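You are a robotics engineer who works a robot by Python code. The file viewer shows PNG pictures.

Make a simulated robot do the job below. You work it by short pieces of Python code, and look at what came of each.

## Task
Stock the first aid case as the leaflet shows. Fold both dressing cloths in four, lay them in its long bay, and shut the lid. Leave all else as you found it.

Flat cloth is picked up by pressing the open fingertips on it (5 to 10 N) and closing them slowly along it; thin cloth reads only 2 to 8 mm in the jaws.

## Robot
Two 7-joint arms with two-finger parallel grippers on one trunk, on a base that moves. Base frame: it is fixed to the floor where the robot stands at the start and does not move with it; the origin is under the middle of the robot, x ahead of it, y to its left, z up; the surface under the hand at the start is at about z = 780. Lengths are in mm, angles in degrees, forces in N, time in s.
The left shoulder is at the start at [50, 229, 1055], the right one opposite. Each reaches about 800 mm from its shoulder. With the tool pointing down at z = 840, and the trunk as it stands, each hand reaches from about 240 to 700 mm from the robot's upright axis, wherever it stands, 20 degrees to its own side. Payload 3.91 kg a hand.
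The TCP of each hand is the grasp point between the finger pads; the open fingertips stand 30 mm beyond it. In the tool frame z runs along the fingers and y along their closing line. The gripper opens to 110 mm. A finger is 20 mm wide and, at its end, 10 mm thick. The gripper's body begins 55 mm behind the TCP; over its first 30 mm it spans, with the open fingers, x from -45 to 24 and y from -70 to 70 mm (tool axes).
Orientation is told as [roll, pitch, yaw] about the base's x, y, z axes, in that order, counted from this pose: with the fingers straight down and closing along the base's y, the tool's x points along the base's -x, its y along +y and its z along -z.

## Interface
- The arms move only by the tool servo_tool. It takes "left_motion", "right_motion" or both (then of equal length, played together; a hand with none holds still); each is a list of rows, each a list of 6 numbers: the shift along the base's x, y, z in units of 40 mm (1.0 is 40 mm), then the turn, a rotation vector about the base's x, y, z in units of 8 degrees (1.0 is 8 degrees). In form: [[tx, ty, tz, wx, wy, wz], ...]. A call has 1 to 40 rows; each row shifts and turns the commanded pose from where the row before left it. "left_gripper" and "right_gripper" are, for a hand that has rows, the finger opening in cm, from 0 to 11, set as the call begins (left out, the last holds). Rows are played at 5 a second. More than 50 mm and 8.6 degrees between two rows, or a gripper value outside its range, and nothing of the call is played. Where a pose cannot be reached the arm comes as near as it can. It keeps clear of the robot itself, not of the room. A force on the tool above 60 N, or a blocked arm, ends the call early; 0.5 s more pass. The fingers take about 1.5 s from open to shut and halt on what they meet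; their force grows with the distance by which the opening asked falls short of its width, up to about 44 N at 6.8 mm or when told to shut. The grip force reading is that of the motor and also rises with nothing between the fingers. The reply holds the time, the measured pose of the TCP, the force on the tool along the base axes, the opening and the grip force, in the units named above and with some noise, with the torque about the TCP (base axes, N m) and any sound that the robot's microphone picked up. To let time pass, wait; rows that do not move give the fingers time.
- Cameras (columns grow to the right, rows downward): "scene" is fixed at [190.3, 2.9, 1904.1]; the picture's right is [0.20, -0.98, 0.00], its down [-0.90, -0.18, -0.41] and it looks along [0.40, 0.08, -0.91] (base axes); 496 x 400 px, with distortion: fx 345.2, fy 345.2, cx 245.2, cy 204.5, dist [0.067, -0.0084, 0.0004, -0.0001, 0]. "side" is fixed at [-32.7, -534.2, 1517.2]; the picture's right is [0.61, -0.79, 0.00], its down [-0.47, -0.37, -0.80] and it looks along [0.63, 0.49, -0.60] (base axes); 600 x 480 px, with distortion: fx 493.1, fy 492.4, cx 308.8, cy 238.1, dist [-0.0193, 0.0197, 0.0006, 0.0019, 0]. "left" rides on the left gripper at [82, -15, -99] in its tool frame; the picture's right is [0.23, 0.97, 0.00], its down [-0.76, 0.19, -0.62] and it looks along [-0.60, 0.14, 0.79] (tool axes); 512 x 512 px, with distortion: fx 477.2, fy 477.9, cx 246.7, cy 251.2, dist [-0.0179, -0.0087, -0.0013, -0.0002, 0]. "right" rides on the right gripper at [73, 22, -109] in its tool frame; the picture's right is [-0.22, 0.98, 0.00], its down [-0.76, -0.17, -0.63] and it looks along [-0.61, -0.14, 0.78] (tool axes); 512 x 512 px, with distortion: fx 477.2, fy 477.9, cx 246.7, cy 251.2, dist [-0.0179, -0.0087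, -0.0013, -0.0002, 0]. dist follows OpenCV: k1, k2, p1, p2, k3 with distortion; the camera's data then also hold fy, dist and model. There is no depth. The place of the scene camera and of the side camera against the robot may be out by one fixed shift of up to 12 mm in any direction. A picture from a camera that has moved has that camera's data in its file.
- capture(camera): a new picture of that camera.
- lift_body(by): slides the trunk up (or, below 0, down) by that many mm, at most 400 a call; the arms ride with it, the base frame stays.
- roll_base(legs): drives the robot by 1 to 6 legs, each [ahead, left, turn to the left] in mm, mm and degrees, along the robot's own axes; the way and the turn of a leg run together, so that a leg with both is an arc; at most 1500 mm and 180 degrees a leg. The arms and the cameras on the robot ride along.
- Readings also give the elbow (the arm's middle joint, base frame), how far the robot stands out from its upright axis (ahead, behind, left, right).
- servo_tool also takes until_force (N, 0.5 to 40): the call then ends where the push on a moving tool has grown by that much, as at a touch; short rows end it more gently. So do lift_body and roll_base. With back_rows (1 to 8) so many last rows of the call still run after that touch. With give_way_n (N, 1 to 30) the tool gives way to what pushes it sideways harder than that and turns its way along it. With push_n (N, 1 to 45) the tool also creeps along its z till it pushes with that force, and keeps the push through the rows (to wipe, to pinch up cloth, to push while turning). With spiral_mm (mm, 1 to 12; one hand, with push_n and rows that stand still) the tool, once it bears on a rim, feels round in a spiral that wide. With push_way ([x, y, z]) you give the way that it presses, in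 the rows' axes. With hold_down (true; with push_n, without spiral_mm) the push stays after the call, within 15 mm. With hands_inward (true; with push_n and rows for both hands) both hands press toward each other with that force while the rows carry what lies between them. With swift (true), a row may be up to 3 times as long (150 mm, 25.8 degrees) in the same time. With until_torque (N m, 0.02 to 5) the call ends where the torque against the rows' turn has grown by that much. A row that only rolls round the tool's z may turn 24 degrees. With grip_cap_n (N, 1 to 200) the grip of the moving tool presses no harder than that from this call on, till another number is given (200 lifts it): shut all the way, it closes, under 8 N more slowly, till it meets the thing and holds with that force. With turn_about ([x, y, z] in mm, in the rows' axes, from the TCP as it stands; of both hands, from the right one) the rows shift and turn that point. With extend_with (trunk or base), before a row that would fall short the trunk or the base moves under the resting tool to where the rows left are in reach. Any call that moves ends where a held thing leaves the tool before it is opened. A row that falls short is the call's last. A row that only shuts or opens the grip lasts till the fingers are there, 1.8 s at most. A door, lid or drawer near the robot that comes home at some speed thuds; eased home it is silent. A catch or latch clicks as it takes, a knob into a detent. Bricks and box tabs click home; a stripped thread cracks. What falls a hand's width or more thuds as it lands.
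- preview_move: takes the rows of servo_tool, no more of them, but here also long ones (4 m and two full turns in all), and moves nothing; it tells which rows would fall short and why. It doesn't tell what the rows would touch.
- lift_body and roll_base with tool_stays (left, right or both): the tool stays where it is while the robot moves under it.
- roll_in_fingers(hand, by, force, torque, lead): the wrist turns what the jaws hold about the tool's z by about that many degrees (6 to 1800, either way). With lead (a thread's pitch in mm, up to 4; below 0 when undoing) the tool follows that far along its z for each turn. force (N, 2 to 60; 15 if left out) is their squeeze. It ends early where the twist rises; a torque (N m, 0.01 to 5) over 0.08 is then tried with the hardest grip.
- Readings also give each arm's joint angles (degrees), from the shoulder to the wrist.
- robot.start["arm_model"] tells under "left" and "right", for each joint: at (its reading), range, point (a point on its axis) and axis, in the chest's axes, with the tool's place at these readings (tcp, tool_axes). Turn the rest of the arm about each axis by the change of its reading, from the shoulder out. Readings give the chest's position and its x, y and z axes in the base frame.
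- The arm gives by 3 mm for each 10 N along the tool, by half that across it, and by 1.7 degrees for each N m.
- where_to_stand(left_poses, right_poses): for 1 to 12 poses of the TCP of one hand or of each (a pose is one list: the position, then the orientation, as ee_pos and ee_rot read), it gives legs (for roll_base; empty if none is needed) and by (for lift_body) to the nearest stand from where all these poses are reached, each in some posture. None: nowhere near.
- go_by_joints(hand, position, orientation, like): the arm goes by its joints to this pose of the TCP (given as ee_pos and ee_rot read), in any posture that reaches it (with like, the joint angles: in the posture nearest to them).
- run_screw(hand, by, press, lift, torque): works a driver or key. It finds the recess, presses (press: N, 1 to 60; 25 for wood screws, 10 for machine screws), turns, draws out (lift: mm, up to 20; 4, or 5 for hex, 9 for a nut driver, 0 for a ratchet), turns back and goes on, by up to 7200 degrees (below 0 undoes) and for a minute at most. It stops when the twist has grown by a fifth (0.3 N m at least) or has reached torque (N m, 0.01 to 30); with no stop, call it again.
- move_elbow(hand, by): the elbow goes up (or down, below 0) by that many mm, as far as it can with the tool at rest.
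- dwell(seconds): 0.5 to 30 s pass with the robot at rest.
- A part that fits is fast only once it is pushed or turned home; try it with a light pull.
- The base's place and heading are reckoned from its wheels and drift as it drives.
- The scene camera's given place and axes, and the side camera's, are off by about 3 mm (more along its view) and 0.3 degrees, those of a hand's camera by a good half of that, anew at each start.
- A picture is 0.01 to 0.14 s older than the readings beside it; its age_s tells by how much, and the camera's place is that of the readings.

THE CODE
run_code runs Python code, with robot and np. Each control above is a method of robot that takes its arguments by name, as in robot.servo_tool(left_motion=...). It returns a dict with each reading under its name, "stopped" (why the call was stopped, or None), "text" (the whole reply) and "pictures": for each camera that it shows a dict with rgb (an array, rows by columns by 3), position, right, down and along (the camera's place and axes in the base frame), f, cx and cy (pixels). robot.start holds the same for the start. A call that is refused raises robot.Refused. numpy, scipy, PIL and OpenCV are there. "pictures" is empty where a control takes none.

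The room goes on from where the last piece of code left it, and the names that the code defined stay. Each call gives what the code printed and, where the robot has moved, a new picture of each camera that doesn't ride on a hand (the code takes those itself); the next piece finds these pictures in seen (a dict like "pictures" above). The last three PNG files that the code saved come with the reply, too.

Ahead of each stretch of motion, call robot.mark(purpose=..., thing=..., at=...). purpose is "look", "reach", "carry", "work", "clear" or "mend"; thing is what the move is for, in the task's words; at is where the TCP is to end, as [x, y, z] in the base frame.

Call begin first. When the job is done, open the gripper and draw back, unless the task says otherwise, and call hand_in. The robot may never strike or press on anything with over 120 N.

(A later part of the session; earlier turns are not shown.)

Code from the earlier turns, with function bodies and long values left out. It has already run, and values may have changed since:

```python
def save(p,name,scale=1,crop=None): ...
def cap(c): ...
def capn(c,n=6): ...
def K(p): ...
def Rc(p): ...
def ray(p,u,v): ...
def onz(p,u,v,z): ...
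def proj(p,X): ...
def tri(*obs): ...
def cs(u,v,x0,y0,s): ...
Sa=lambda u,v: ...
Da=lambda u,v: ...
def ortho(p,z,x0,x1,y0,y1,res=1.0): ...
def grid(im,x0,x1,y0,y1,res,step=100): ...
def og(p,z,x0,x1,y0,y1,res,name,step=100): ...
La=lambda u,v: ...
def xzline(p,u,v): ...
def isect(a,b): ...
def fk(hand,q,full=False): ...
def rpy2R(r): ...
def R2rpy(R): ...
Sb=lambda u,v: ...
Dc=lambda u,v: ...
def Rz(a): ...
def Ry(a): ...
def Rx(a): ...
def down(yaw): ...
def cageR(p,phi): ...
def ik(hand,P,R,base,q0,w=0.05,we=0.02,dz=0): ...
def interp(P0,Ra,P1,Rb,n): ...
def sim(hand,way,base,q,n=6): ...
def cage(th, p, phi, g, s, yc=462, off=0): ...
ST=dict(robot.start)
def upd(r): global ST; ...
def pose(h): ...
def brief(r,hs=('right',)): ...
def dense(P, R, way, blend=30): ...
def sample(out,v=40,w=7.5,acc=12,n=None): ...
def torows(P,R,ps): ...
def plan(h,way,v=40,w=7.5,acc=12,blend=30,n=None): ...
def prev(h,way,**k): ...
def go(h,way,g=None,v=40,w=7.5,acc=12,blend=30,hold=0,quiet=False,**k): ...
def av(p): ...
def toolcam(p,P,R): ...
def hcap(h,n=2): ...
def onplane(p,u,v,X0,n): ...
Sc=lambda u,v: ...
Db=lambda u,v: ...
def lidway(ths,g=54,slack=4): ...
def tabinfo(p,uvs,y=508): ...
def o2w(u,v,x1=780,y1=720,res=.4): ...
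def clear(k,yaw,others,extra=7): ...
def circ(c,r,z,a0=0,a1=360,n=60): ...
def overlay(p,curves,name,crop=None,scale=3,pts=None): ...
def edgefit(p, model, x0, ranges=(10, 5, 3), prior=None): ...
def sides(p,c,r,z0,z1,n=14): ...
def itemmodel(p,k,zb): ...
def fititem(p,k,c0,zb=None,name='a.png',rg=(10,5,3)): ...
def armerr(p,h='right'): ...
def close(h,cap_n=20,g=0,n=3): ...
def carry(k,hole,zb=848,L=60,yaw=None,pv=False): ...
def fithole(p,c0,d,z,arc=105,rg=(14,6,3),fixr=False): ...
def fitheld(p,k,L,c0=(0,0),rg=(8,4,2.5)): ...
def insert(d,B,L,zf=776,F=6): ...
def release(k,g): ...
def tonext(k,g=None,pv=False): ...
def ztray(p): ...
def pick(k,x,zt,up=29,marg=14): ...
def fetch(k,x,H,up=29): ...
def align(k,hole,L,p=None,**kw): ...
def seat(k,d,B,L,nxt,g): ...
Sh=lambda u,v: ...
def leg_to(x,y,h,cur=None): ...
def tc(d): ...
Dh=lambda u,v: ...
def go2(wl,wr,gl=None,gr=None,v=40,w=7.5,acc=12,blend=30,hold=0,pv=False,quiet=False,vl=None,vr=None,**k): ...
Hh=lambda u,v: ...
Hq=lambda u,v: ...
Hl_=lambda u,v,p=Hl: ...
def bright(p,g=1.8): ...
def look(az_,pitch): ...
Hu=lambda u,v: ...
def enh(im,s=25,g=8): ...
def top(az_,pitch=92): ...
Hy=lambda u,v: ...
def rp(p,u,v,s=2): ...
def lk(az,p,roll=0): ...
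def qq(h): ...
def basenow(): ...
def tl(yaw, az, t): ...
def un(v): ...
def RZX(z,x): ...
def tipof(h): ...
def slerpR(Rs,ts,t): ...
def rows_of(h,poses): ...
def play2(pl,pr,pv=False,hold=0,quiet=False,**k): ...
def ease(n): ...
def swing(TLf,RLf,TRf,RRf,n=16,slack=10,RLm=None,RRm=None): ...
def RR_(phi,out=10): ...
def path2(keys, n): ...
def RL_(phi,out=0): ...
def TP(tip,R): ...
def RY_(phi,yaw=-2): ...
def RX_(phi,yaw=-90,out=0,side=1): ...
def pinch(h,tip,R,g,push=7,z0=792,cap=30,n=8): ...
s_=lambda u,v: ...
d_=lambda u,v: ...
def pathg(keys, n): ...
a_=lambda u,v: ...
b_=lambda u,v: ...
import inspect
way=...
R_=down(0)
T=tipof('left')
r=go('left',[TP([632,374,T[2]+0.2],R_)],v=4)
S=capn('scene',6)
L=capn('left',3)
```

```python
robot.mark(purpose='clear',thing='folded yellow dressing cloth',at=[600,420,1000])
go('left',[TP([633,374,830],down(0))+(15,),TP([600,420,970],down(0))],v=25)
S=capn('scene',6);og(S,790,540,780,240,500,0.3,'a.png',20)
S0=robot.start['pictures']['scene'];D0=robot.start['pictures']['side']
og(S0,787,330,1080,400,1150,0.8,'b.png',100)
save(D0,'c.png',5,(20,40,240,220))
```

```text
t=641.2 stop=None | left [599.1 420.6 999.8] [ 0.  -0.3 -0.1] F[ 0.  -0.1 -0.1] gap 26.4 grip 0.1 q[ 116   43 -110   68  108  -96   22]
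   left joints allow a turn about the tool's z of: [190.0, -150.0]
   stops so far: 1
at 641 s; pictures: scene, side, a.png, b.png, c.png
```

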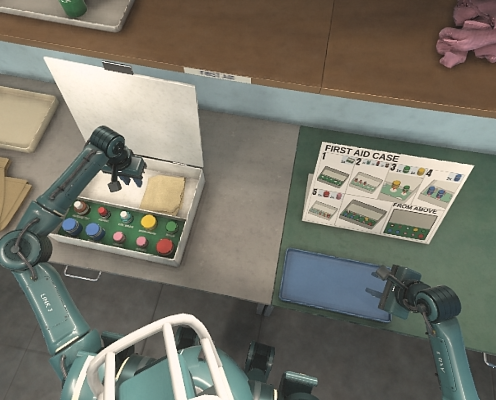

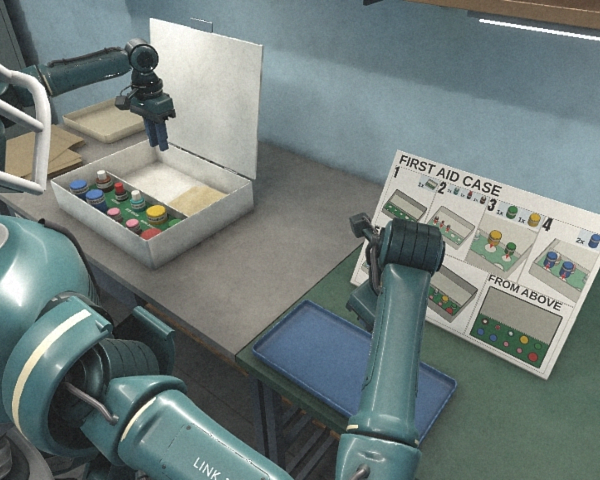

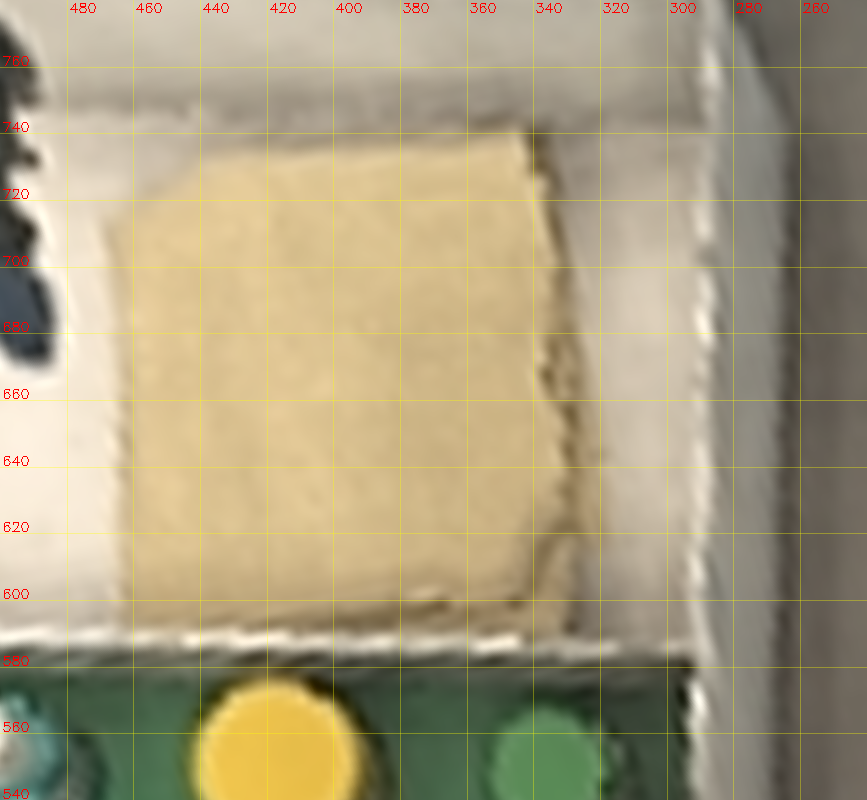

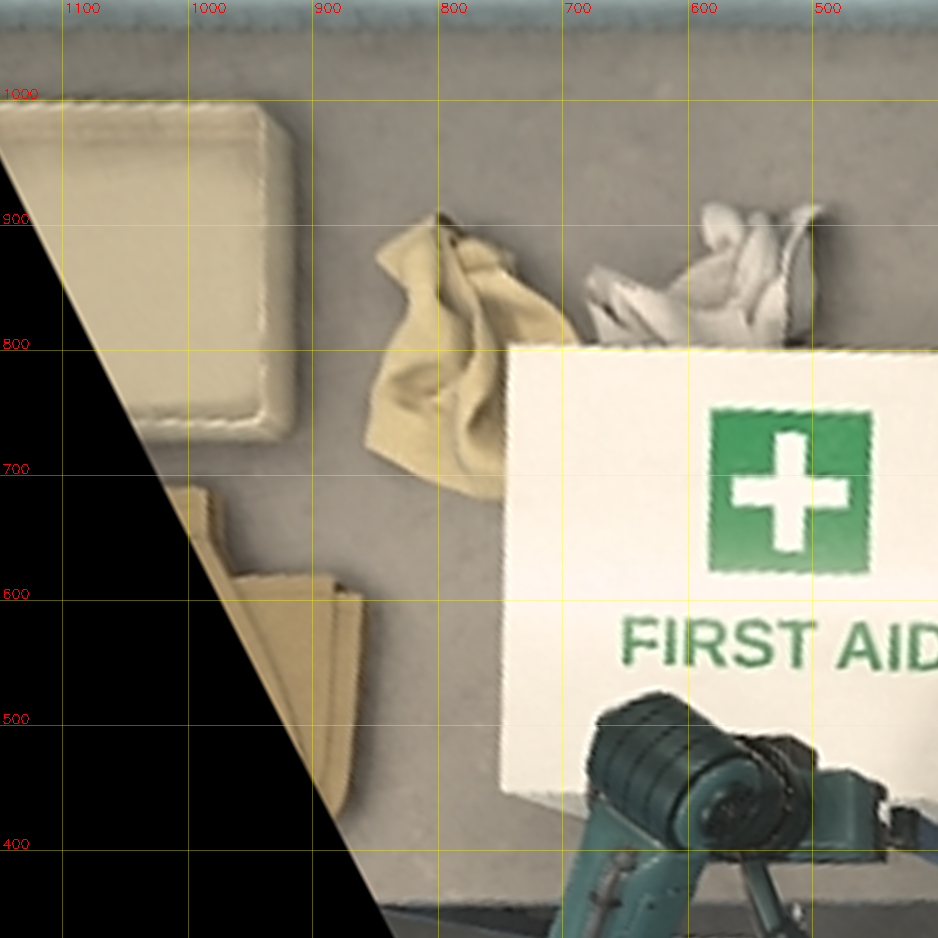

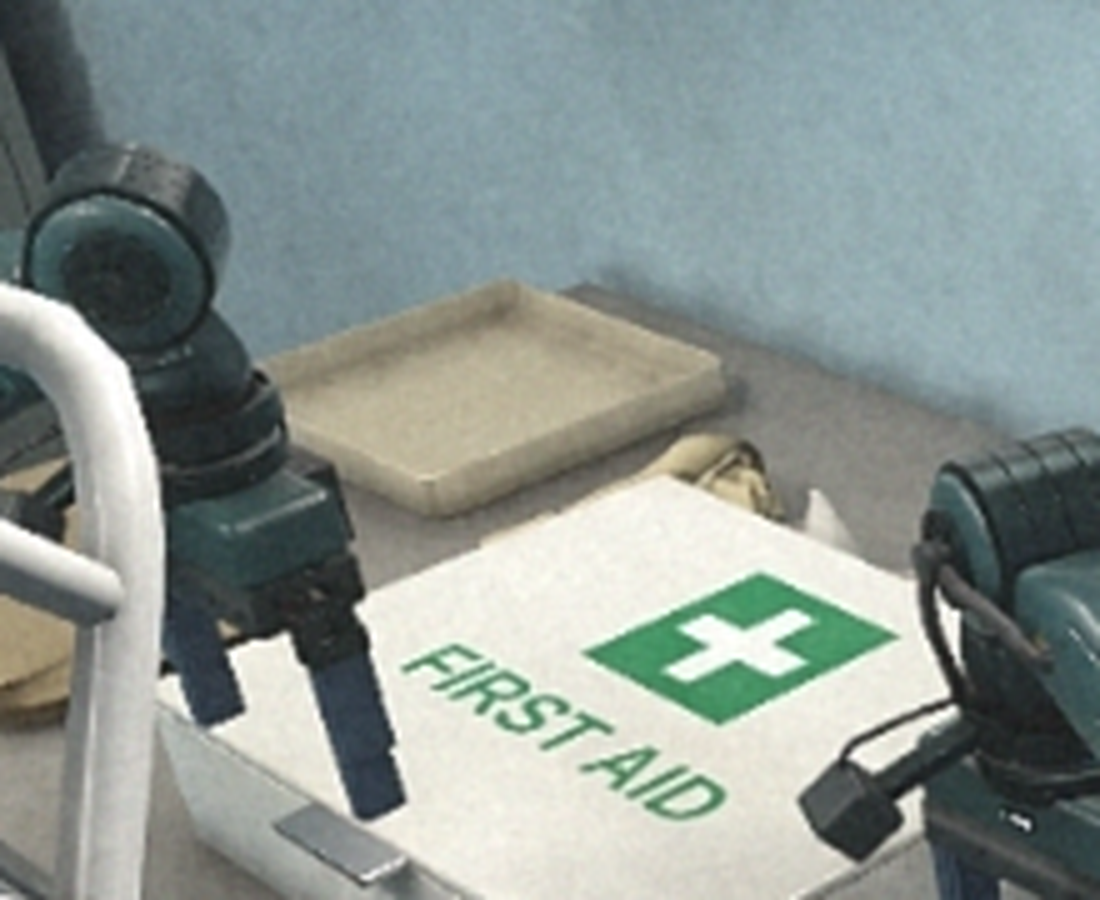

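```python
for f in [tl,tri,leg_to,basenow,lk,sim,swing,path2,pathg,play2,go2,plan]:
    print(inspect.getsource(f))
uv=proj(S0,np.array([867,675,787.]));print(uv)
print(tri([(S0,uv[0],uv[1]),(D0,181.9,137.6)]))
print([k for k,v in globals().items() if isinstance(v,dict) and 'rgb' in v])
```

```text
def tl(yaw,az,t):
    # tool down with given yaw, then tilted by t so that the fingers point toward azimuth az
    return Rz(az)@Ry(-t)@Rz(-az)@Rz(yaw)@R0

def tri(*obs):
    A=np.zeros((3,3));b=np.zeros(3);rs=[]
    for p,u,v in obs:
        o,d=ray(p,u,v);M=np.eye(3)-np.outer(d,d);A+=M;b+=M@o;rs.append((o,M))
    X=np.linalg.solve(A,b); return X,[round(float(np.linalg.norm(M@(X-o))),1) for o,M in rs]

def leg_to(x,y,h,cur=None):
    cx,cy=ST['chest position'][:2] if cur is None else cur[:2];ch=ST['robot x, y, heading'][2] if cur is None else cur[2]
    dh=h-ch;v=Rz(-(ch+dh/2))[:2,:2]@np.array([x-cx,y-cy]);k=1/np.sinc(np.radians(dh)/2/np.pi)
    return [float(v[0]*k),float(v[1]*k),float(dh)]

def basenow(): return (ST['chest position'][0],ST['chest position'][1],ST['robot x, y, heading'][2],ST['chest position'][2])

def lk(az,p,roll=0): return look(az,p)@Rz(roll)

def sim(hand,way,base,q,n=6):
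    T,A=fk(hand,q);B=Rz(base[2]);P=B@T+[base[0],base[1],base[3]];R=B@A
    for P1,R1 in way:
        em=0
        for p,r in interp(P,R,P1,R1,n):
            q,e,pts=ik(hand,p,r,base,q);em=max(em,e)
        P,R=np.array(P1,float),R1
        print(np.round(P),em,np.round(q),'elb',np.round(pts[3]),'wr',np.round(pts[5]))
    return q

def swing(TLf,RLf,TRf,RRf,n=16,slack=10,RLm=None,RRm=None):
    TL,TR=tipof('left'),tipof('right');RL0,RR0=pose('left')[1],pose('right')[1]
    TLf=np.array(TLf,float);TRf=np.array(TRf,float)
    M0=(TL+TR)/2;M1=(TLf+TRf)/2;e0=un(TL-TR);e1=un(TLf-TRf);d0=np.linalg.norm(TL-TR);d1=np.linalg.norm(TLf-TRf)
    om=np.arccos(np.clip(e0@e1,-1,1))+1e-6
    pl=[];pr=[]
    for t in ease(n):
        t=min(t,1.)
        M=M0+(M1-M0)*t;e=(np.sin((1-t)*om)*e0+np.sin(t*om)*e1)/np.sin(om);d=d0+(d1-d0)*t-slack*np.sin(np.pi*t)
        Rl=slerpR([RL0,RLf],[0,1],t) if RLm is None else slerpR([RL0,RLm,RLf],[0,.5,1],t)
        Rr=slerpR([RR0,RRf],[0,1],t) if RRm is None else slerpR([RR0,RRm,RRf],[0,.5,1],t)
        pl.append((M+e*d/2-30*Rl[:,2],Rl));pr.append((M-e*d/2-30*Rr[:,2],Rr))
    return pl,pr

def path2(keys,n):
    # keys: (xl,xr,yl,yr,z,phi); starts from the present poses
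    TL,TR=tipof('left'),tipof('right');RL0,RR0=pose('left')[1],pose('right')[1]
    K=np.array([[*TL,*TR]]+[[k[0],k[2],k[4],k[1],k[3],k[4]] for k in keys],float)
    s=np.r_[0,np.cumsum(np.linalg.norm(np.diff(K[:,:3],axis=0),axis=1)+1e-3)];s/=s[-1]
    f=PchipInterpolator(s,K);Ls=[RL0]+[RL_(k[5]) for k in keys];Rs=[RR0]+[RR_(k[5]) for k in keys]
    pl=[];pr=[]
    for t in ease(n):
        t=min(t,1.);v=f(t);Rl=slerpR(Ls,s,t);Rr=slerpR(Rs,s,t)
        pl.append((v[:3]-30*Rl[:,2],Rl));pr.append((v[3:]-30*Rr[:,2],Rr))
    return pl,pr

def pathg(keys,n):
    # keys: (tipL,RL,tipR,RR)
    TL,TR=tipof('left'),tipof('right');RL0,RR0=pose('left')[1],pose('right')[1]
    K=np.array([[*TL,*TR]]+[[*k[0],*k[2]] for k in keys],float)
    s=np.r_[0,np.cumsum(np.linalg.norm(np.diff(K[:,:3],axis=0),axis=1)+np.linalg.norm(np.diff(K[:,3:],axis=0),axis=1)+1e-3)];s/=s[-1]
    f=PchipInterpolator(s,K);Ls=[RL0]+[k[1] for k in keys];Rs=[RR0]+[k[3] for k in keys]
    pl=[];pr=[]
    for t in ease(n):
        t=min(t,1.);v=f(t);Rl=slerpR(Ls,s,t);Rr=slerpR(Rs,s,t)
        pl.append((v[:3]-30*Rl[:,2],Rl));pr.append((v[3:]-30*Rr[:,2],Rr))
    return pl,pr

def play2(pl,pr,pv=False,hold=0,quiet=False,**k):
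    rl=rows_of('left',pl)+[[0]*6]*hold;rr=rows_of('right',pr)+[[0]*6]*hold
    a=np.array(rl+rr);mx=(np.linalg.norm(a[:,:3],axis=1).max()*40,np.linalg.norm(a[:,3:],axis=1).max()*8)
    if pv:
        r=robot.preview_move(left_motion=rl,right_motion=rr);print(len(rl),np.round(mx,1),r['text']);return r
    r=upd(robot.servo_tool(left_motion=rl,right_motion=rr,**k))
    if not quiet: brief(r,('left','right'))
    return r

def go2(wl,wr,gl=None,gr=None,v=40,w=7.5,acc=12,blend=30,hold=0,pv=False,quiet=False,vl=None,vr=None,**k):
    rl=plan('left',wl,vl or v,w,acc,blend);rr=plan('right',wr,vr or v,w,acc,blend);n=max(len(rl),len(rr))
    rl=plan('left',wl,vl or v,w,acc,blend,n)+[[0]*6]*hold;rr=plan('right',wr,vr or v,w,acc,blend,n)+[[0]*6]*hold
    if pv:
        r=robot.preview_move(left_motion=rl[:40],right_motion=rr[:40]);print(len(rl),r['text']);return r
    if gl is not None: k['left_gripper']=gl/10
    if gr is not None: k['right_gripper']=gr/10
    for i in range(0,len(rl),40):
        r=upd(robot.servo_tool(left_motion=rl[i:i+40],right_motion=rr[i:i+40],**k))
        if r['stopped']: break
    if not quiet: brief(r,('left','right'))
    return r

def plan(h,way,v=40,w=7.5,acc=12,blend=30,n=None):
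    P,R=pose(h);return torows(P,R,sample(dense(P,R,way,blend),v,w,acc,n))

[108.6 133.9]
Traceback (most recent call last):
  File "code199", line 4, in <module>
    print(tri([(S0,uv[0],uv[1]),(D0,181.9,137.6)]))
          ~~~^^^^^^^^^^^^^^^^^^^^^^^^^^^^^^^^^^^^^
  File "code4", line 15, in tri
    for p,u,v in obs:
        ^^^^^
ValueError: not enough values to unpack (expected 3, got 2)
at 641 s; pictures: none, as the robot has not moved
```

```python
print(tri((S0,uv[0],uv[1]),(D0,181.9,137.6)))
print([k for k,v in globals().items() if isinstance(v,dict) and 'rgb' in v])
def handpts(tip,R,g=40,hand='left'):
    tip=np.array(tip,float);P=tip-30*R[:,2];pts=[]
    for x in np.linspace(-45,24,4):
        for y in np.linspace(-70,70,8):
            for z in (-55,-85,-110): pts.append([x,y,z])
    c=np.array([82,-15,-99.]) if hand=='left' else np.array([73,22,-109.])
    for d in np.array(np.meshgrid([-22,22],[-22,22],[-35,10])).reshape(3,-1).T: pts.append(c+d)
    for s in (-1,1):
        for z in np.linspace(-55,30,5):
            for x in(-10,10): pts.append([x,s*(g/2+(10 if z>10 else 18)),z])
    for a in np.linspace(0,2*np.pi,12):
        for z in(-130,-170,-210,-250): pts.append([45*np.cos(a),45*np.sin(a),z])
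    return P+np.array(pts,float)@R.T
def liddist(X,th=102):
    t=np.radians(th);u=np.array([-np.cos(t),0,np.sin(t)]);n=np.array([np.sin(t),0,np.cos(t)]);d=X-np.array([748,0,867.])
    a=d@u;b=d@n;y=X[:,1]
    D=np.sqrt(np.maximum(0,np.maximum(-a,a-335))**2+np.maximum(0,np.maximum(-b,b-8))**2+np.maximum(0,np.maximum(257-y,y-686))**2)
    C=np.sqrt(np.maximum(0,np.maximum(418-X[:,0],X[:,0]-752))**2+np.maximum(0,X[:,2]-868)**2+np.maximum(0,np.maximum(257-y,y-686))**2)
    return round(D.min()),round(C.min()),round(X[:,2].min())
for yaw,az,t in [(-25,-80,40),(-25,-70,40),(-30,-65,45),(-45,-65,45)]:
    R=tl(yaw,az,t);print(yaw,az,t,liddist(handpts([843,650,820],R)),liddist(handpts([843,610,800],R)))
q0=qq('left')
for b in [(90,640,-25,1056),(95,620,-30,1056)]:
    print(b);R=tl(-25,-70,40)
    sim('left',[TP([825,790,930],R),TP([843,650,820],R),TP([843,610,800],R)],b,q0)
```

```text
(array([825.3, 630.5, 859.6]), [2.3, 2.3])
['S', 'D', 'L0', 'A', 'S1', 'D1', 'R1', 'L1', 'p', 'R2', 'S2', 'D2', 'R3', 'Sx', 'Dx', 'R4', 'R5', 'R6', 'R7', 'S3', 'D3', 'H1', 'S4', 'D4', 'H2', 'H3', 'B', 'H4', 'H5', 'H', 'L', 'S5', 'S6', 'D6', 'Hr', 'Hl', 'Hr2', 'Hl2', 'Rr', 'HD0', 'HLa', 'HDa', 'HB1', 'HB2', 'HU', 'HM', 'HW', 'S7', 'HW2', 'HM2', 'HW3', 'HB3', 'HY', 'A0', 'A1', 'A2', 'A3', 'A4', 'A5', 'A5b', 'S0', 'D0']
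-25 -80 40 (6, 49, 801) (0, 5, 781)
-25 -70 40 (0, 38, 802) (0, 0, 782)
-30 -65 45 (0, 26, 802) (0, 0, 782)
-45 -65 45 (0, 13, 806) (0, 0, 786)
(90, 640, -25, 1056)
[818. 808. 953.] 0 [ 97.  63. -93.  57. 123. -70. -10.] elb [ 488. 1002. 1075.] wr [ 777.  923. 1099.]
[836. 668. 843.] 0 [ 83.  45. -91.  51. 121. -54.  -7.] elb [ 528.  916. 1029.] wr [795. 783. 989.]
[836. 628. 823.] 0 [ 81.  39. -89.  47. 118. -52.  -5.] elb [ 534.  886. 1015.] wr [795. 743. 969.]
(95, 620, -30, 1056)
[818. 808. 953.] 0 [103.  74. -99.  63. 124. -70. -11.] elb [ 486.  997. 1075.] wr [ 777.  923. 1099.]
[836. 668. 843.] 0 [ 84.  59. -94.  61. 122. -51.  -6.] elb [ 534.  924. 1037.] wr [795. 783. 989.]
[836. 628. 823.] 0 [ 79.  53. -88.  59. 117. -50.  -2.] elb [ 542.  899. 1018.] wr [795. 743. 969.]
at 641 s; pictures: none, as the robot has not moved
```

```python
cands=[]
for k,v in list(globals().items()):
    if isinstance(v,dict) and 'rgb' in v and v['rgb'].shape[0]==512:
        X=np.array([835,620,820.]);d=X-np.array(v['position']);
        if d@np.array(v['along'])>0.85*np.linalg.norm(d): print(k,np.round(v['position']),proj(v,X));cands.append(k)
for k,n in zip(cands[-3:],'abc'): save(globals()[k],n+'.png',1.6)
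```

```text
L0 [ 276.  366. 1101.] [343.4 487.5]
R1 [ 420.  549. 1050.] [231.5 451. ]
R4 [ 469.  452. 1264.] [209.4  89.5]
R5 [ 648.  425. 1289.] [ 39.8 190.3]
R6 [ 711.  415. 1281.] [-24.8 198.8]
R7 [ 715.  413. 1279.] [-30.7 201.6]
HW2 [ 114.  -66. 1521.] [188.7 295.5]
HM2 [ 130. -724.  589.] [447.1 372.9]
at 641 s; pictures: a.png, b.png, c.png
```

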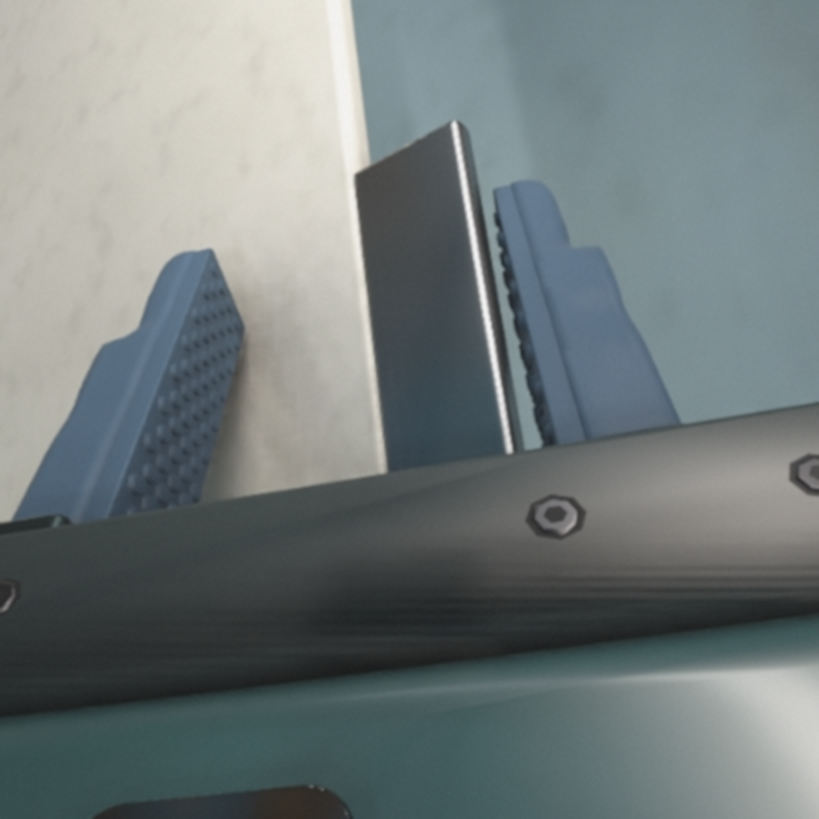

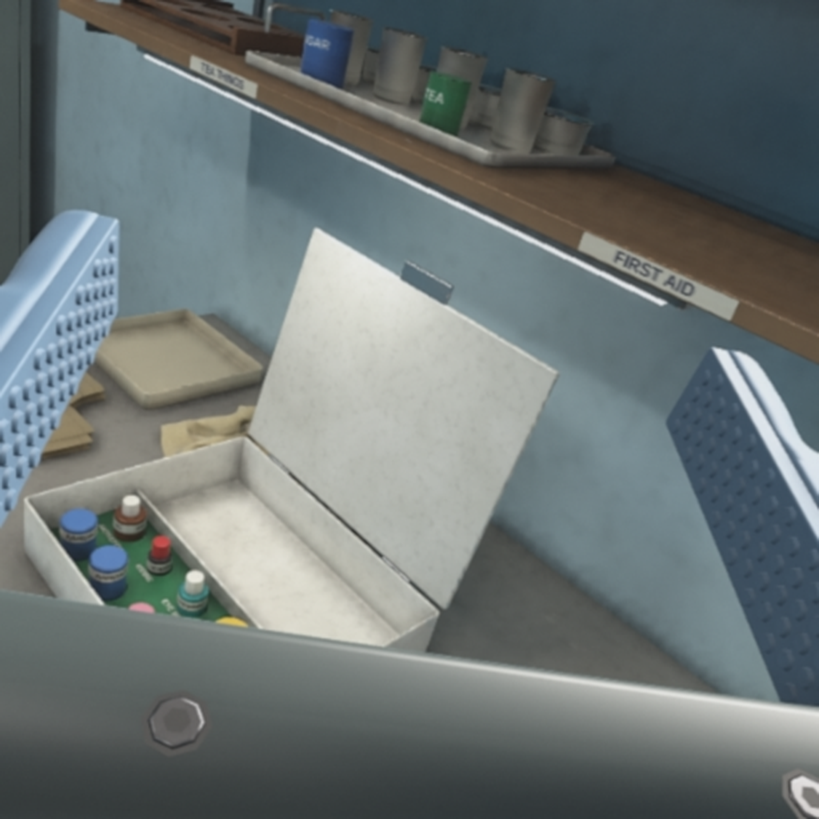

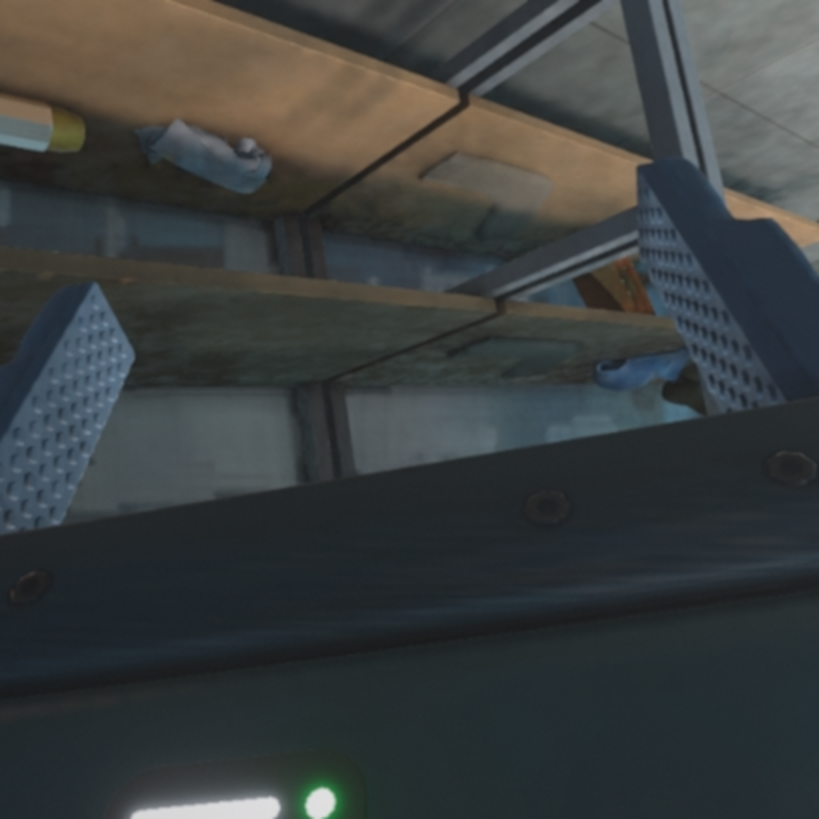

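```python
robot.mark(purpose='reach',thing='white dressing cloth',at=[830,650,870])
go('left',[TP([435,500,985],tl(7,-58,30))],g=50,v=40)
r=upd(robot.roll_base(legs=[leg_to(92,635,-27)]));print(r['stopped'],basenow());brief(r,('left','right'))
print([l for l in r['text'].split('\n') if 'stand' in l or 'out' in l][:3])
```

```text
t=643.5 stop=None | left [ 427.   512.3 1010.8] [-27.4 -12.4   9.7] F[-0.7  0.9 -0.7] gap 50.4 grip 0.1 q[122  93 -98 103 115 -92  23]
   left joints allow a turn about the tool's z of: [190.0, -140.0]
   stops so far: 1
None (89.8, 634.3, -26.2, 1052.2)
t=648.8 stop=None | left [ 617.   847.  1010.7] [-27.4 -12.3 -16.5] F[-0.2  0.8 -0.5] gap 50.4 grip 0.0 q[122  92 -98 103 116 -92  23] | right [261.5 118.  999.4] [  14.8   20.5 -123.5] F[-0.2 -0.3  0.4] gap 33.8 grip 0.1 q[ 134   91 -111  113  -72   88  -54]
   stops so far: 1
['stands out: [420.0, 300.0, 590.0, 600.0]']
at 649 s; pictures: scene, side
```

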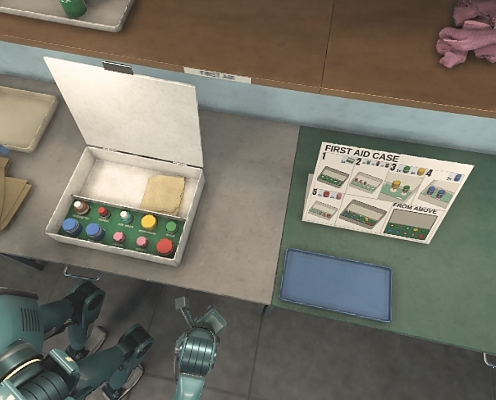

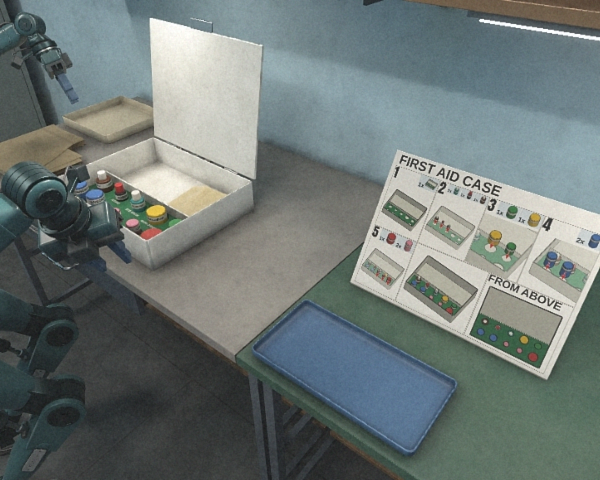

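```python
W0=capn('left',3);save(W0,'a.png',1.5)
way=[TP([760,815,955],tl(-25,-85,38))+(30,),TP([845,785,915],tl(-28,-88,42))]
print([liddist(handpts(w[0]+30*w[1][:,2],w[1],50)) for w in way])
r=prev('left',way,v=30)
if 'every row' in r['text']:
    go('left',way,v=30)
    W1=capn('left',3);save(W1,'b.png',2)
```

```text
[(102, 148, 933), (93, 122, 891)]
11 left hand would fall short: row 11 (row 11: the arm is stretched; short by 5.0 mm and 0.0 degrees; no clear posture reaches the last pose from here; it does with the base 100.0 mm ahead and 0.0 to the left; it does with the tool turned by [4.0, -11.0, 10.0] degrees about the base axes; with extend_with the robot looks for a place from which the rows are in reach)
at 649 s; pictures: scene, side, a.png
```

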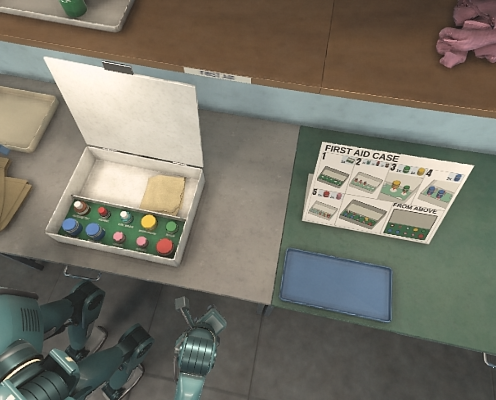

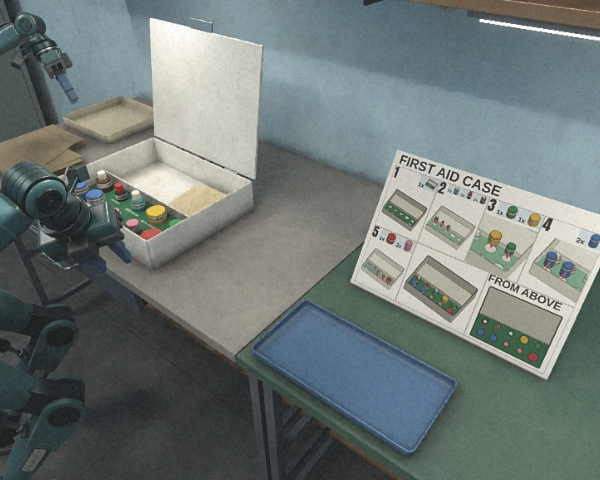

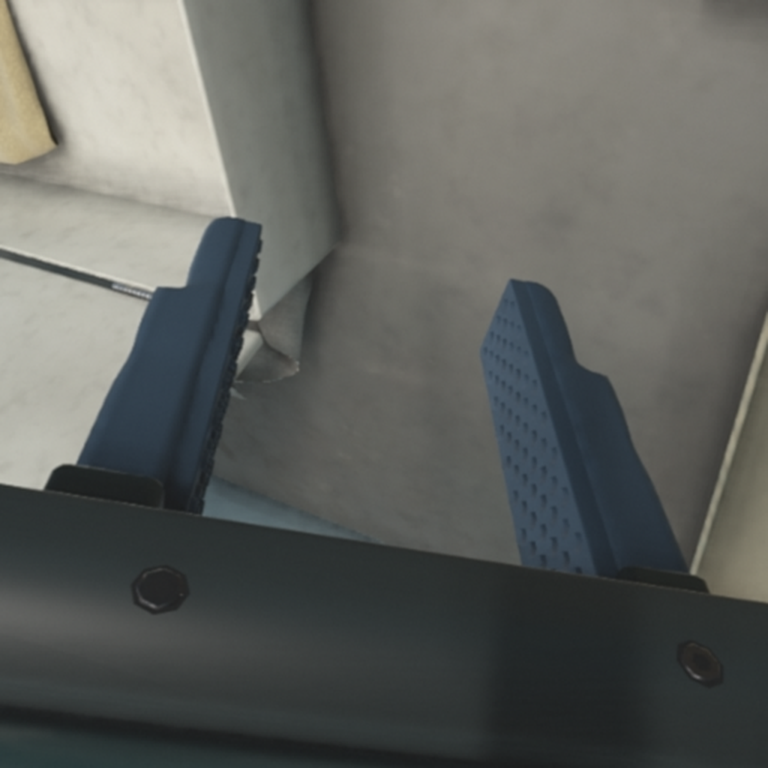

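```python
print(tri((S0,uv[0],uv[1]),(W0,199.3,246.7)),tri((S0,uv[0],uv[1]),(W0,199.3,246.7),(D0,181.9,137.6)))
way=[TP([750,812,960],tl(-28,-85,38))+(30,),TP([825,770,915],tl(-35,-84,42))]
print([liddist(handpts(w[0]+30*w[1][:,2],w[1],50)) for w in way])
r=prev('left',way,v=30)
if 'every row' in r['text']:
    go('left',way,v=30)
    W1=capn('left',3);save(W1,'b.png',2)
```

```text
(array([840.2, 652. , 818.1]), [7.1, 7.1]) (array([838.7, 653.1, 831.6]), [4.8, 16.0, 15.9])
[(102, 150, 939), (71, 100, 893)]
10 every row is in reach
t=651.2 stop=None | left [822.5 790.2 937.5] [-34.2 -26.2 -26.9] F[-0.3  0.8 -0.3] gap 50.4 grip 0.1 q[  98   57 -102   43  137  -78  -27]
   left joints allow a turn about the tool's z of: [150.0, -200.0]
   stops so far: 1
at 651 s; pictures: scene, side, b.png
```

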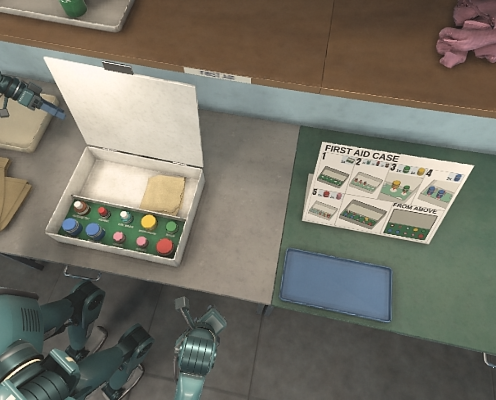

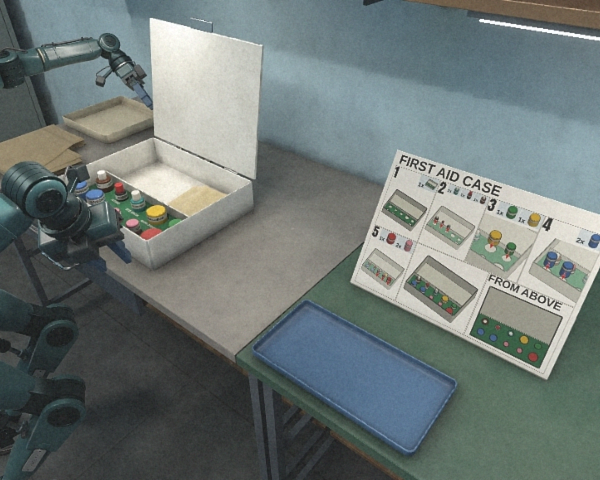

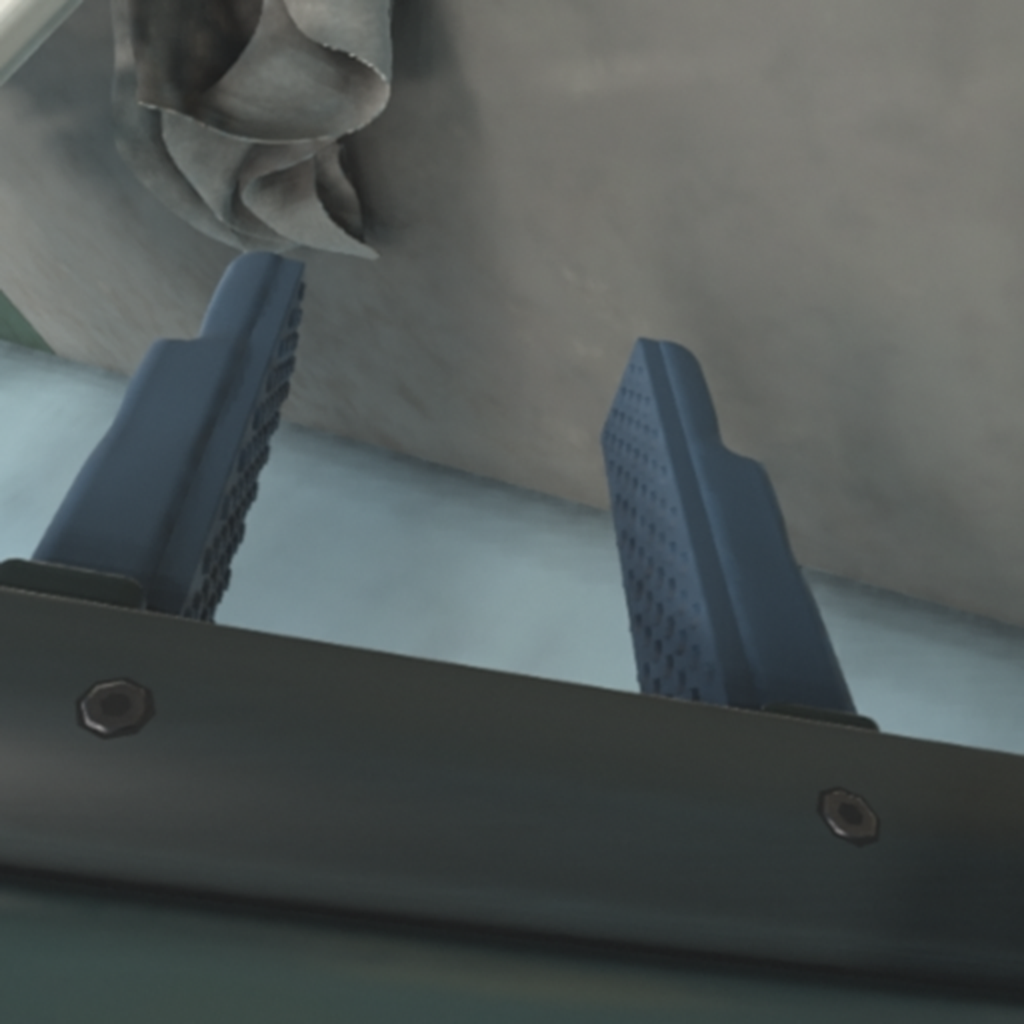

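```python
print('A',tri((W1,70,52),(D0,181.9,137.6)))
XA=tri((W1,70,52),(D0,181.9,137.6))[0];print(proj(S0,XA),proj(W0,XA))
print('B',tri((W1,194,45),(W0,199.3,246.7)))
uc=proj(S0,np.array([915,587,787.]));print('C',tri((W1,189,128.5),(S0,uc[0],uc[1])),tri((W1,189,128.5),(W0,164,265)))
# frame check: case corner and lid edge
for X in ([748,683,868],[748,683,781],[570,683,868]): print(X,proj(W0,np.array(X,float))*1.5)
for z in (880,900,920,950): print(z,proj(W1,np.array([752+(z-867)*.2126,683,z]))*2)
save(S0,'a.png',14,(95,110,160,160))
save(W1,'b.png',4.5,(0,0,220,170))
save(W0,'c.png',7,(130,140,250,290))
print(tipof('left'),tri((capn('scene',2),64,113),(capn('side',2),150,104)))
```

```text
A (array([804.1, 606.8, 868.3]), [7.6, 7.6])
[112.5 138. ] [123.1 246.2]
B (array([821.5, 661.5, 824.5]), [1.2, 1.2])
C (array([900.3, 577.4, 802.7]), [3.8, 3.8]) (array([897.4, 576.9, 800.6]), [0.2, 0.2])
[748, 683, 868] [263.  323.4]
[748, 683, 781] [347.3 240.5]
[570, 683, 868] [158.4 -65.1]
880 [112.1 -83.8]
900 [ 46.1 -10.3]
920 [-23.5  67.9]
950 [-135.2  194.8]
[824.6 770.2 915.2] (array([825.1, 758.8, 937.3]), [0.6, 0.6])
at 651 s; pictures: a.png, b.png, c.png
```

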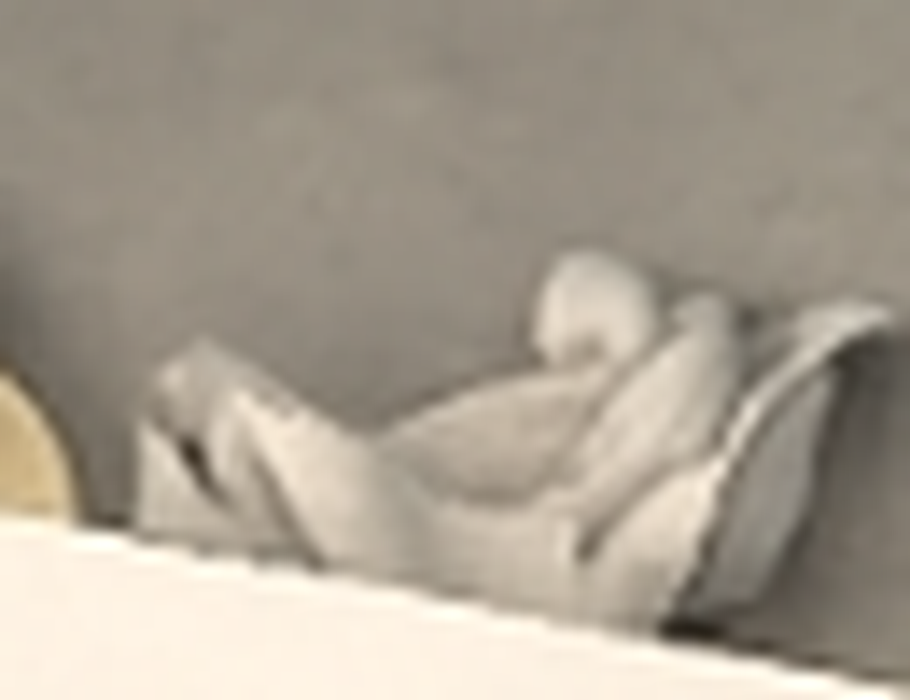

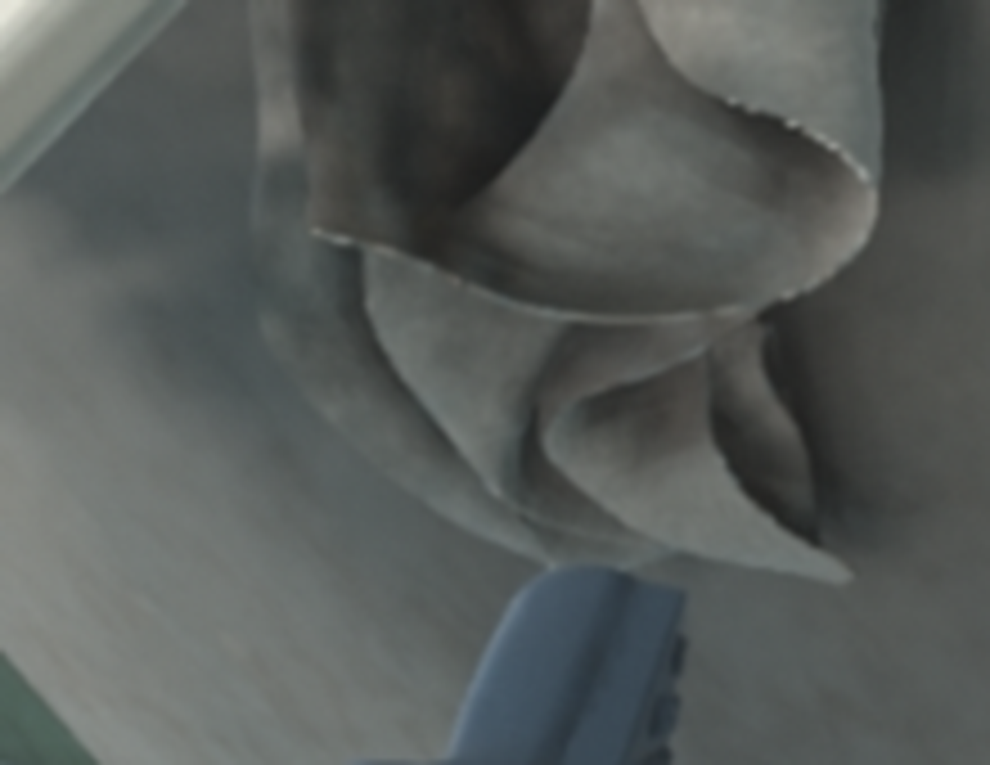

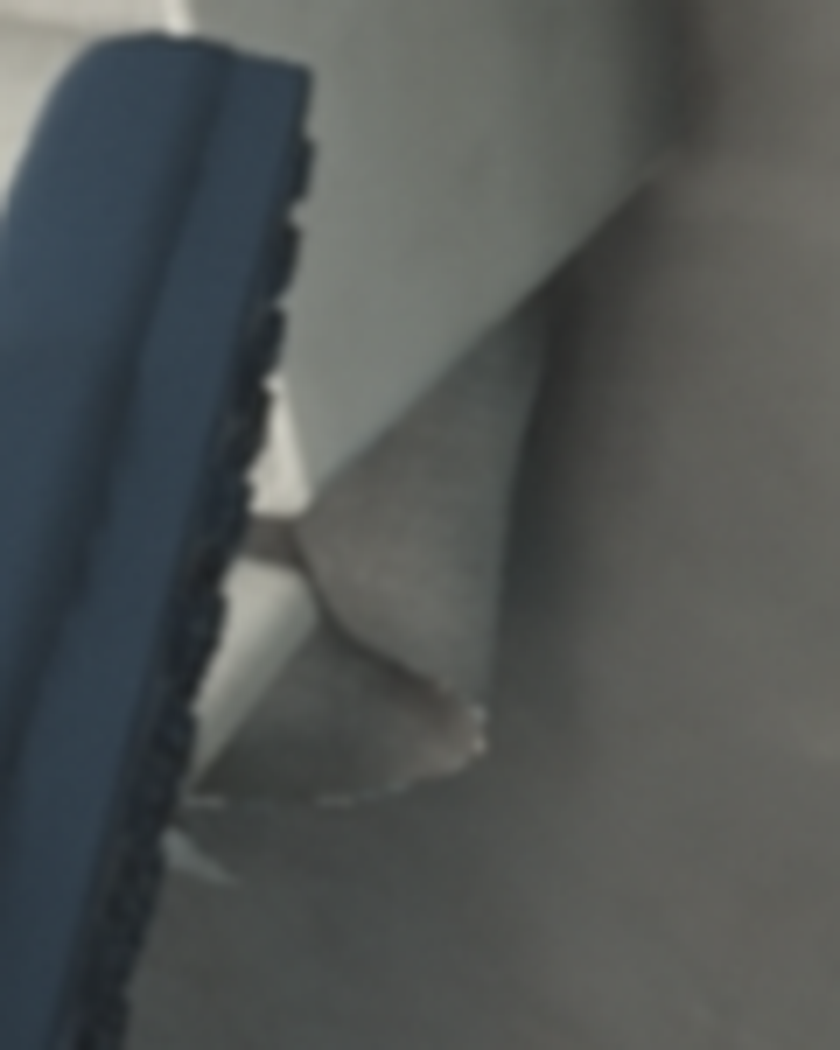

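```python
RB=tl(-15,-88,33)
tipB=np.array([819,657,808.])
for t in (tipB,tipB-40*RB[:,2]): print(liddist(handpts(t,RB,36)))
way=[TP(tipB-90*RB[:,2]+[0,15,0],RB)+(20,),TP(tipB-42*RB[:,2],RB)]
r=prev('left',way+[TP(tipB,RB)],v=20)
if 'every row' in r['text']:
    robot.mark(purpose='reach',thing='white dressing cloth',at=list(TP(tipB,RB)[0]))
    go('left',way,g=36,v=20)
    W2=capn('left',3);save(W2,'b.png',2)
    print(proj(W2,np.array([821.5,661.5,824.5]))*2,proj(W2,XA)*2,proj(W2,tipB)*2)
```

```text
(0, 41, 792)
(2, 47, 825)
10 every row is in reach
t=653.0 stop=None | left [818.  695.8 868. ] [-31.9  -9.  -12.2] F[-0.4  1.1 -0.5] gap 36.0 grip 0.0 q[  94   45 -108   44  134  -70    1]
   left joints allow a turn about the tool's z of: [170.0, -180.0]
   stops so far: 1
[422.4 294.2] [ -4.6 229.1] [453.1 242.3]
at 653 s; pictures: scene, side, b.png
```

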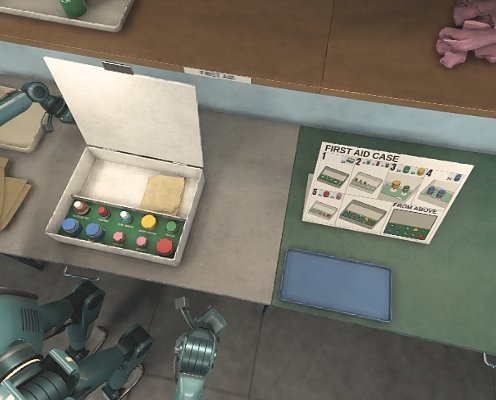

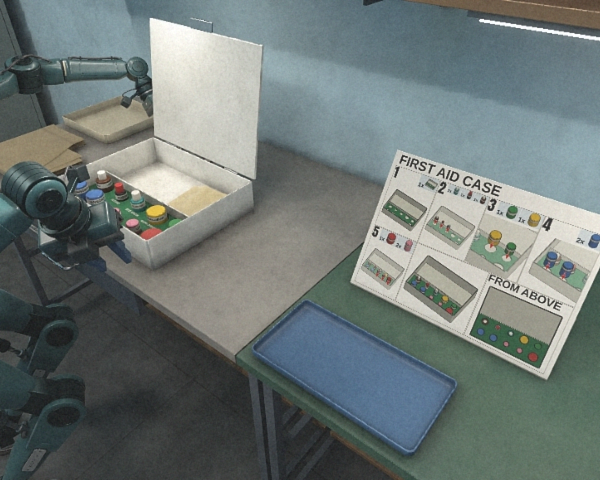

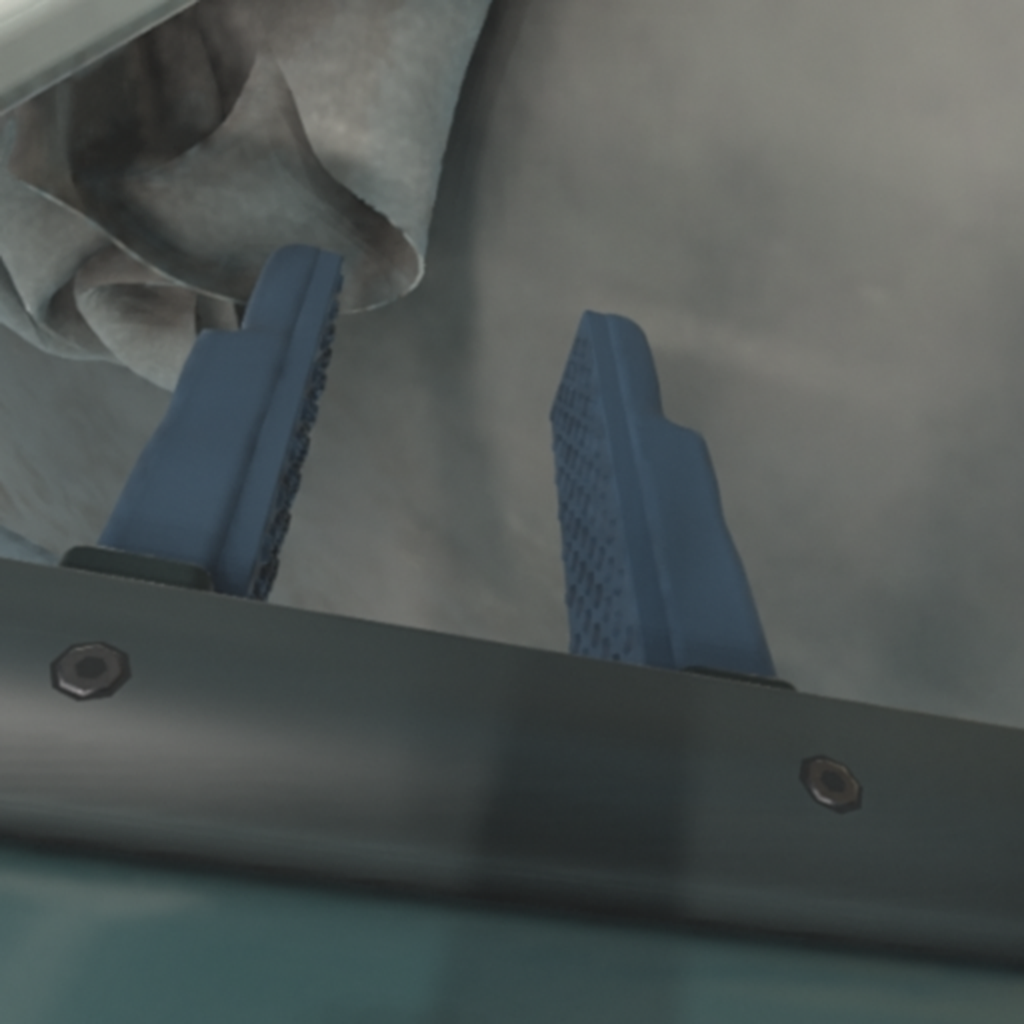

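```python
print('A',tri((W1,70,52),(W2,5,89)),'B',tri((W1,194,45),(W2,212,134),(W0,199.3,246.7)))
for yaw,az,t,x in [(-15,-88,33,819),(-5,-90,42,822),(0,-92,45,822),(-8,-92,48,822),(-10,-94,50,822),(-15,-92,52,822)]:
    R=tl(yaw,az,t);tp=np.array([x,657,812.]);X=handpts(tp,R,36)
    ds=[liddist(X[i:i+1])[0] for i in range(len(X))];i=int(np.argmin(ds))
    print(yaw,az,t,liddist(X),np.round((X[i]-(tp-30*R[:,2]))@R),np.round(tp-235*R[:,2]))
save(capn('side',4),'a.png',8,(80,30,200,150));save(capn('scene',4),'b.png',10,(0,60,100,160))
```

```text
A (array([799.9, 600.1, 859.4]), [0.3, 0.3]) B (array([819.4, 662.2, 824.8]), [1.7, 3.0, 2.2])
-15 -88 33 (0, 44, 796) [  24.  -70. -110.] [ 815.  785. 1009.]
-5 -90 42 (19, 51, 793) [ 24. -70. -85.] [822. 814. 987.]
0 -92 45 (29, 55, 792) [ 24. -70. -85.] [828. 823. 978.]
-8 -92 48 (24, 52, 791) [ 24. -70. -55.] [828. 832. 969.]
-10 -94 50 (25, 54, 790) [ 24. -70. -55.] [835. 837. 963.]
-15 -92 52 (17, 49, 789) [ 24. -70. -55.] [828. 842. 957.]
at 653 s; pictures: a.png, b.png
```

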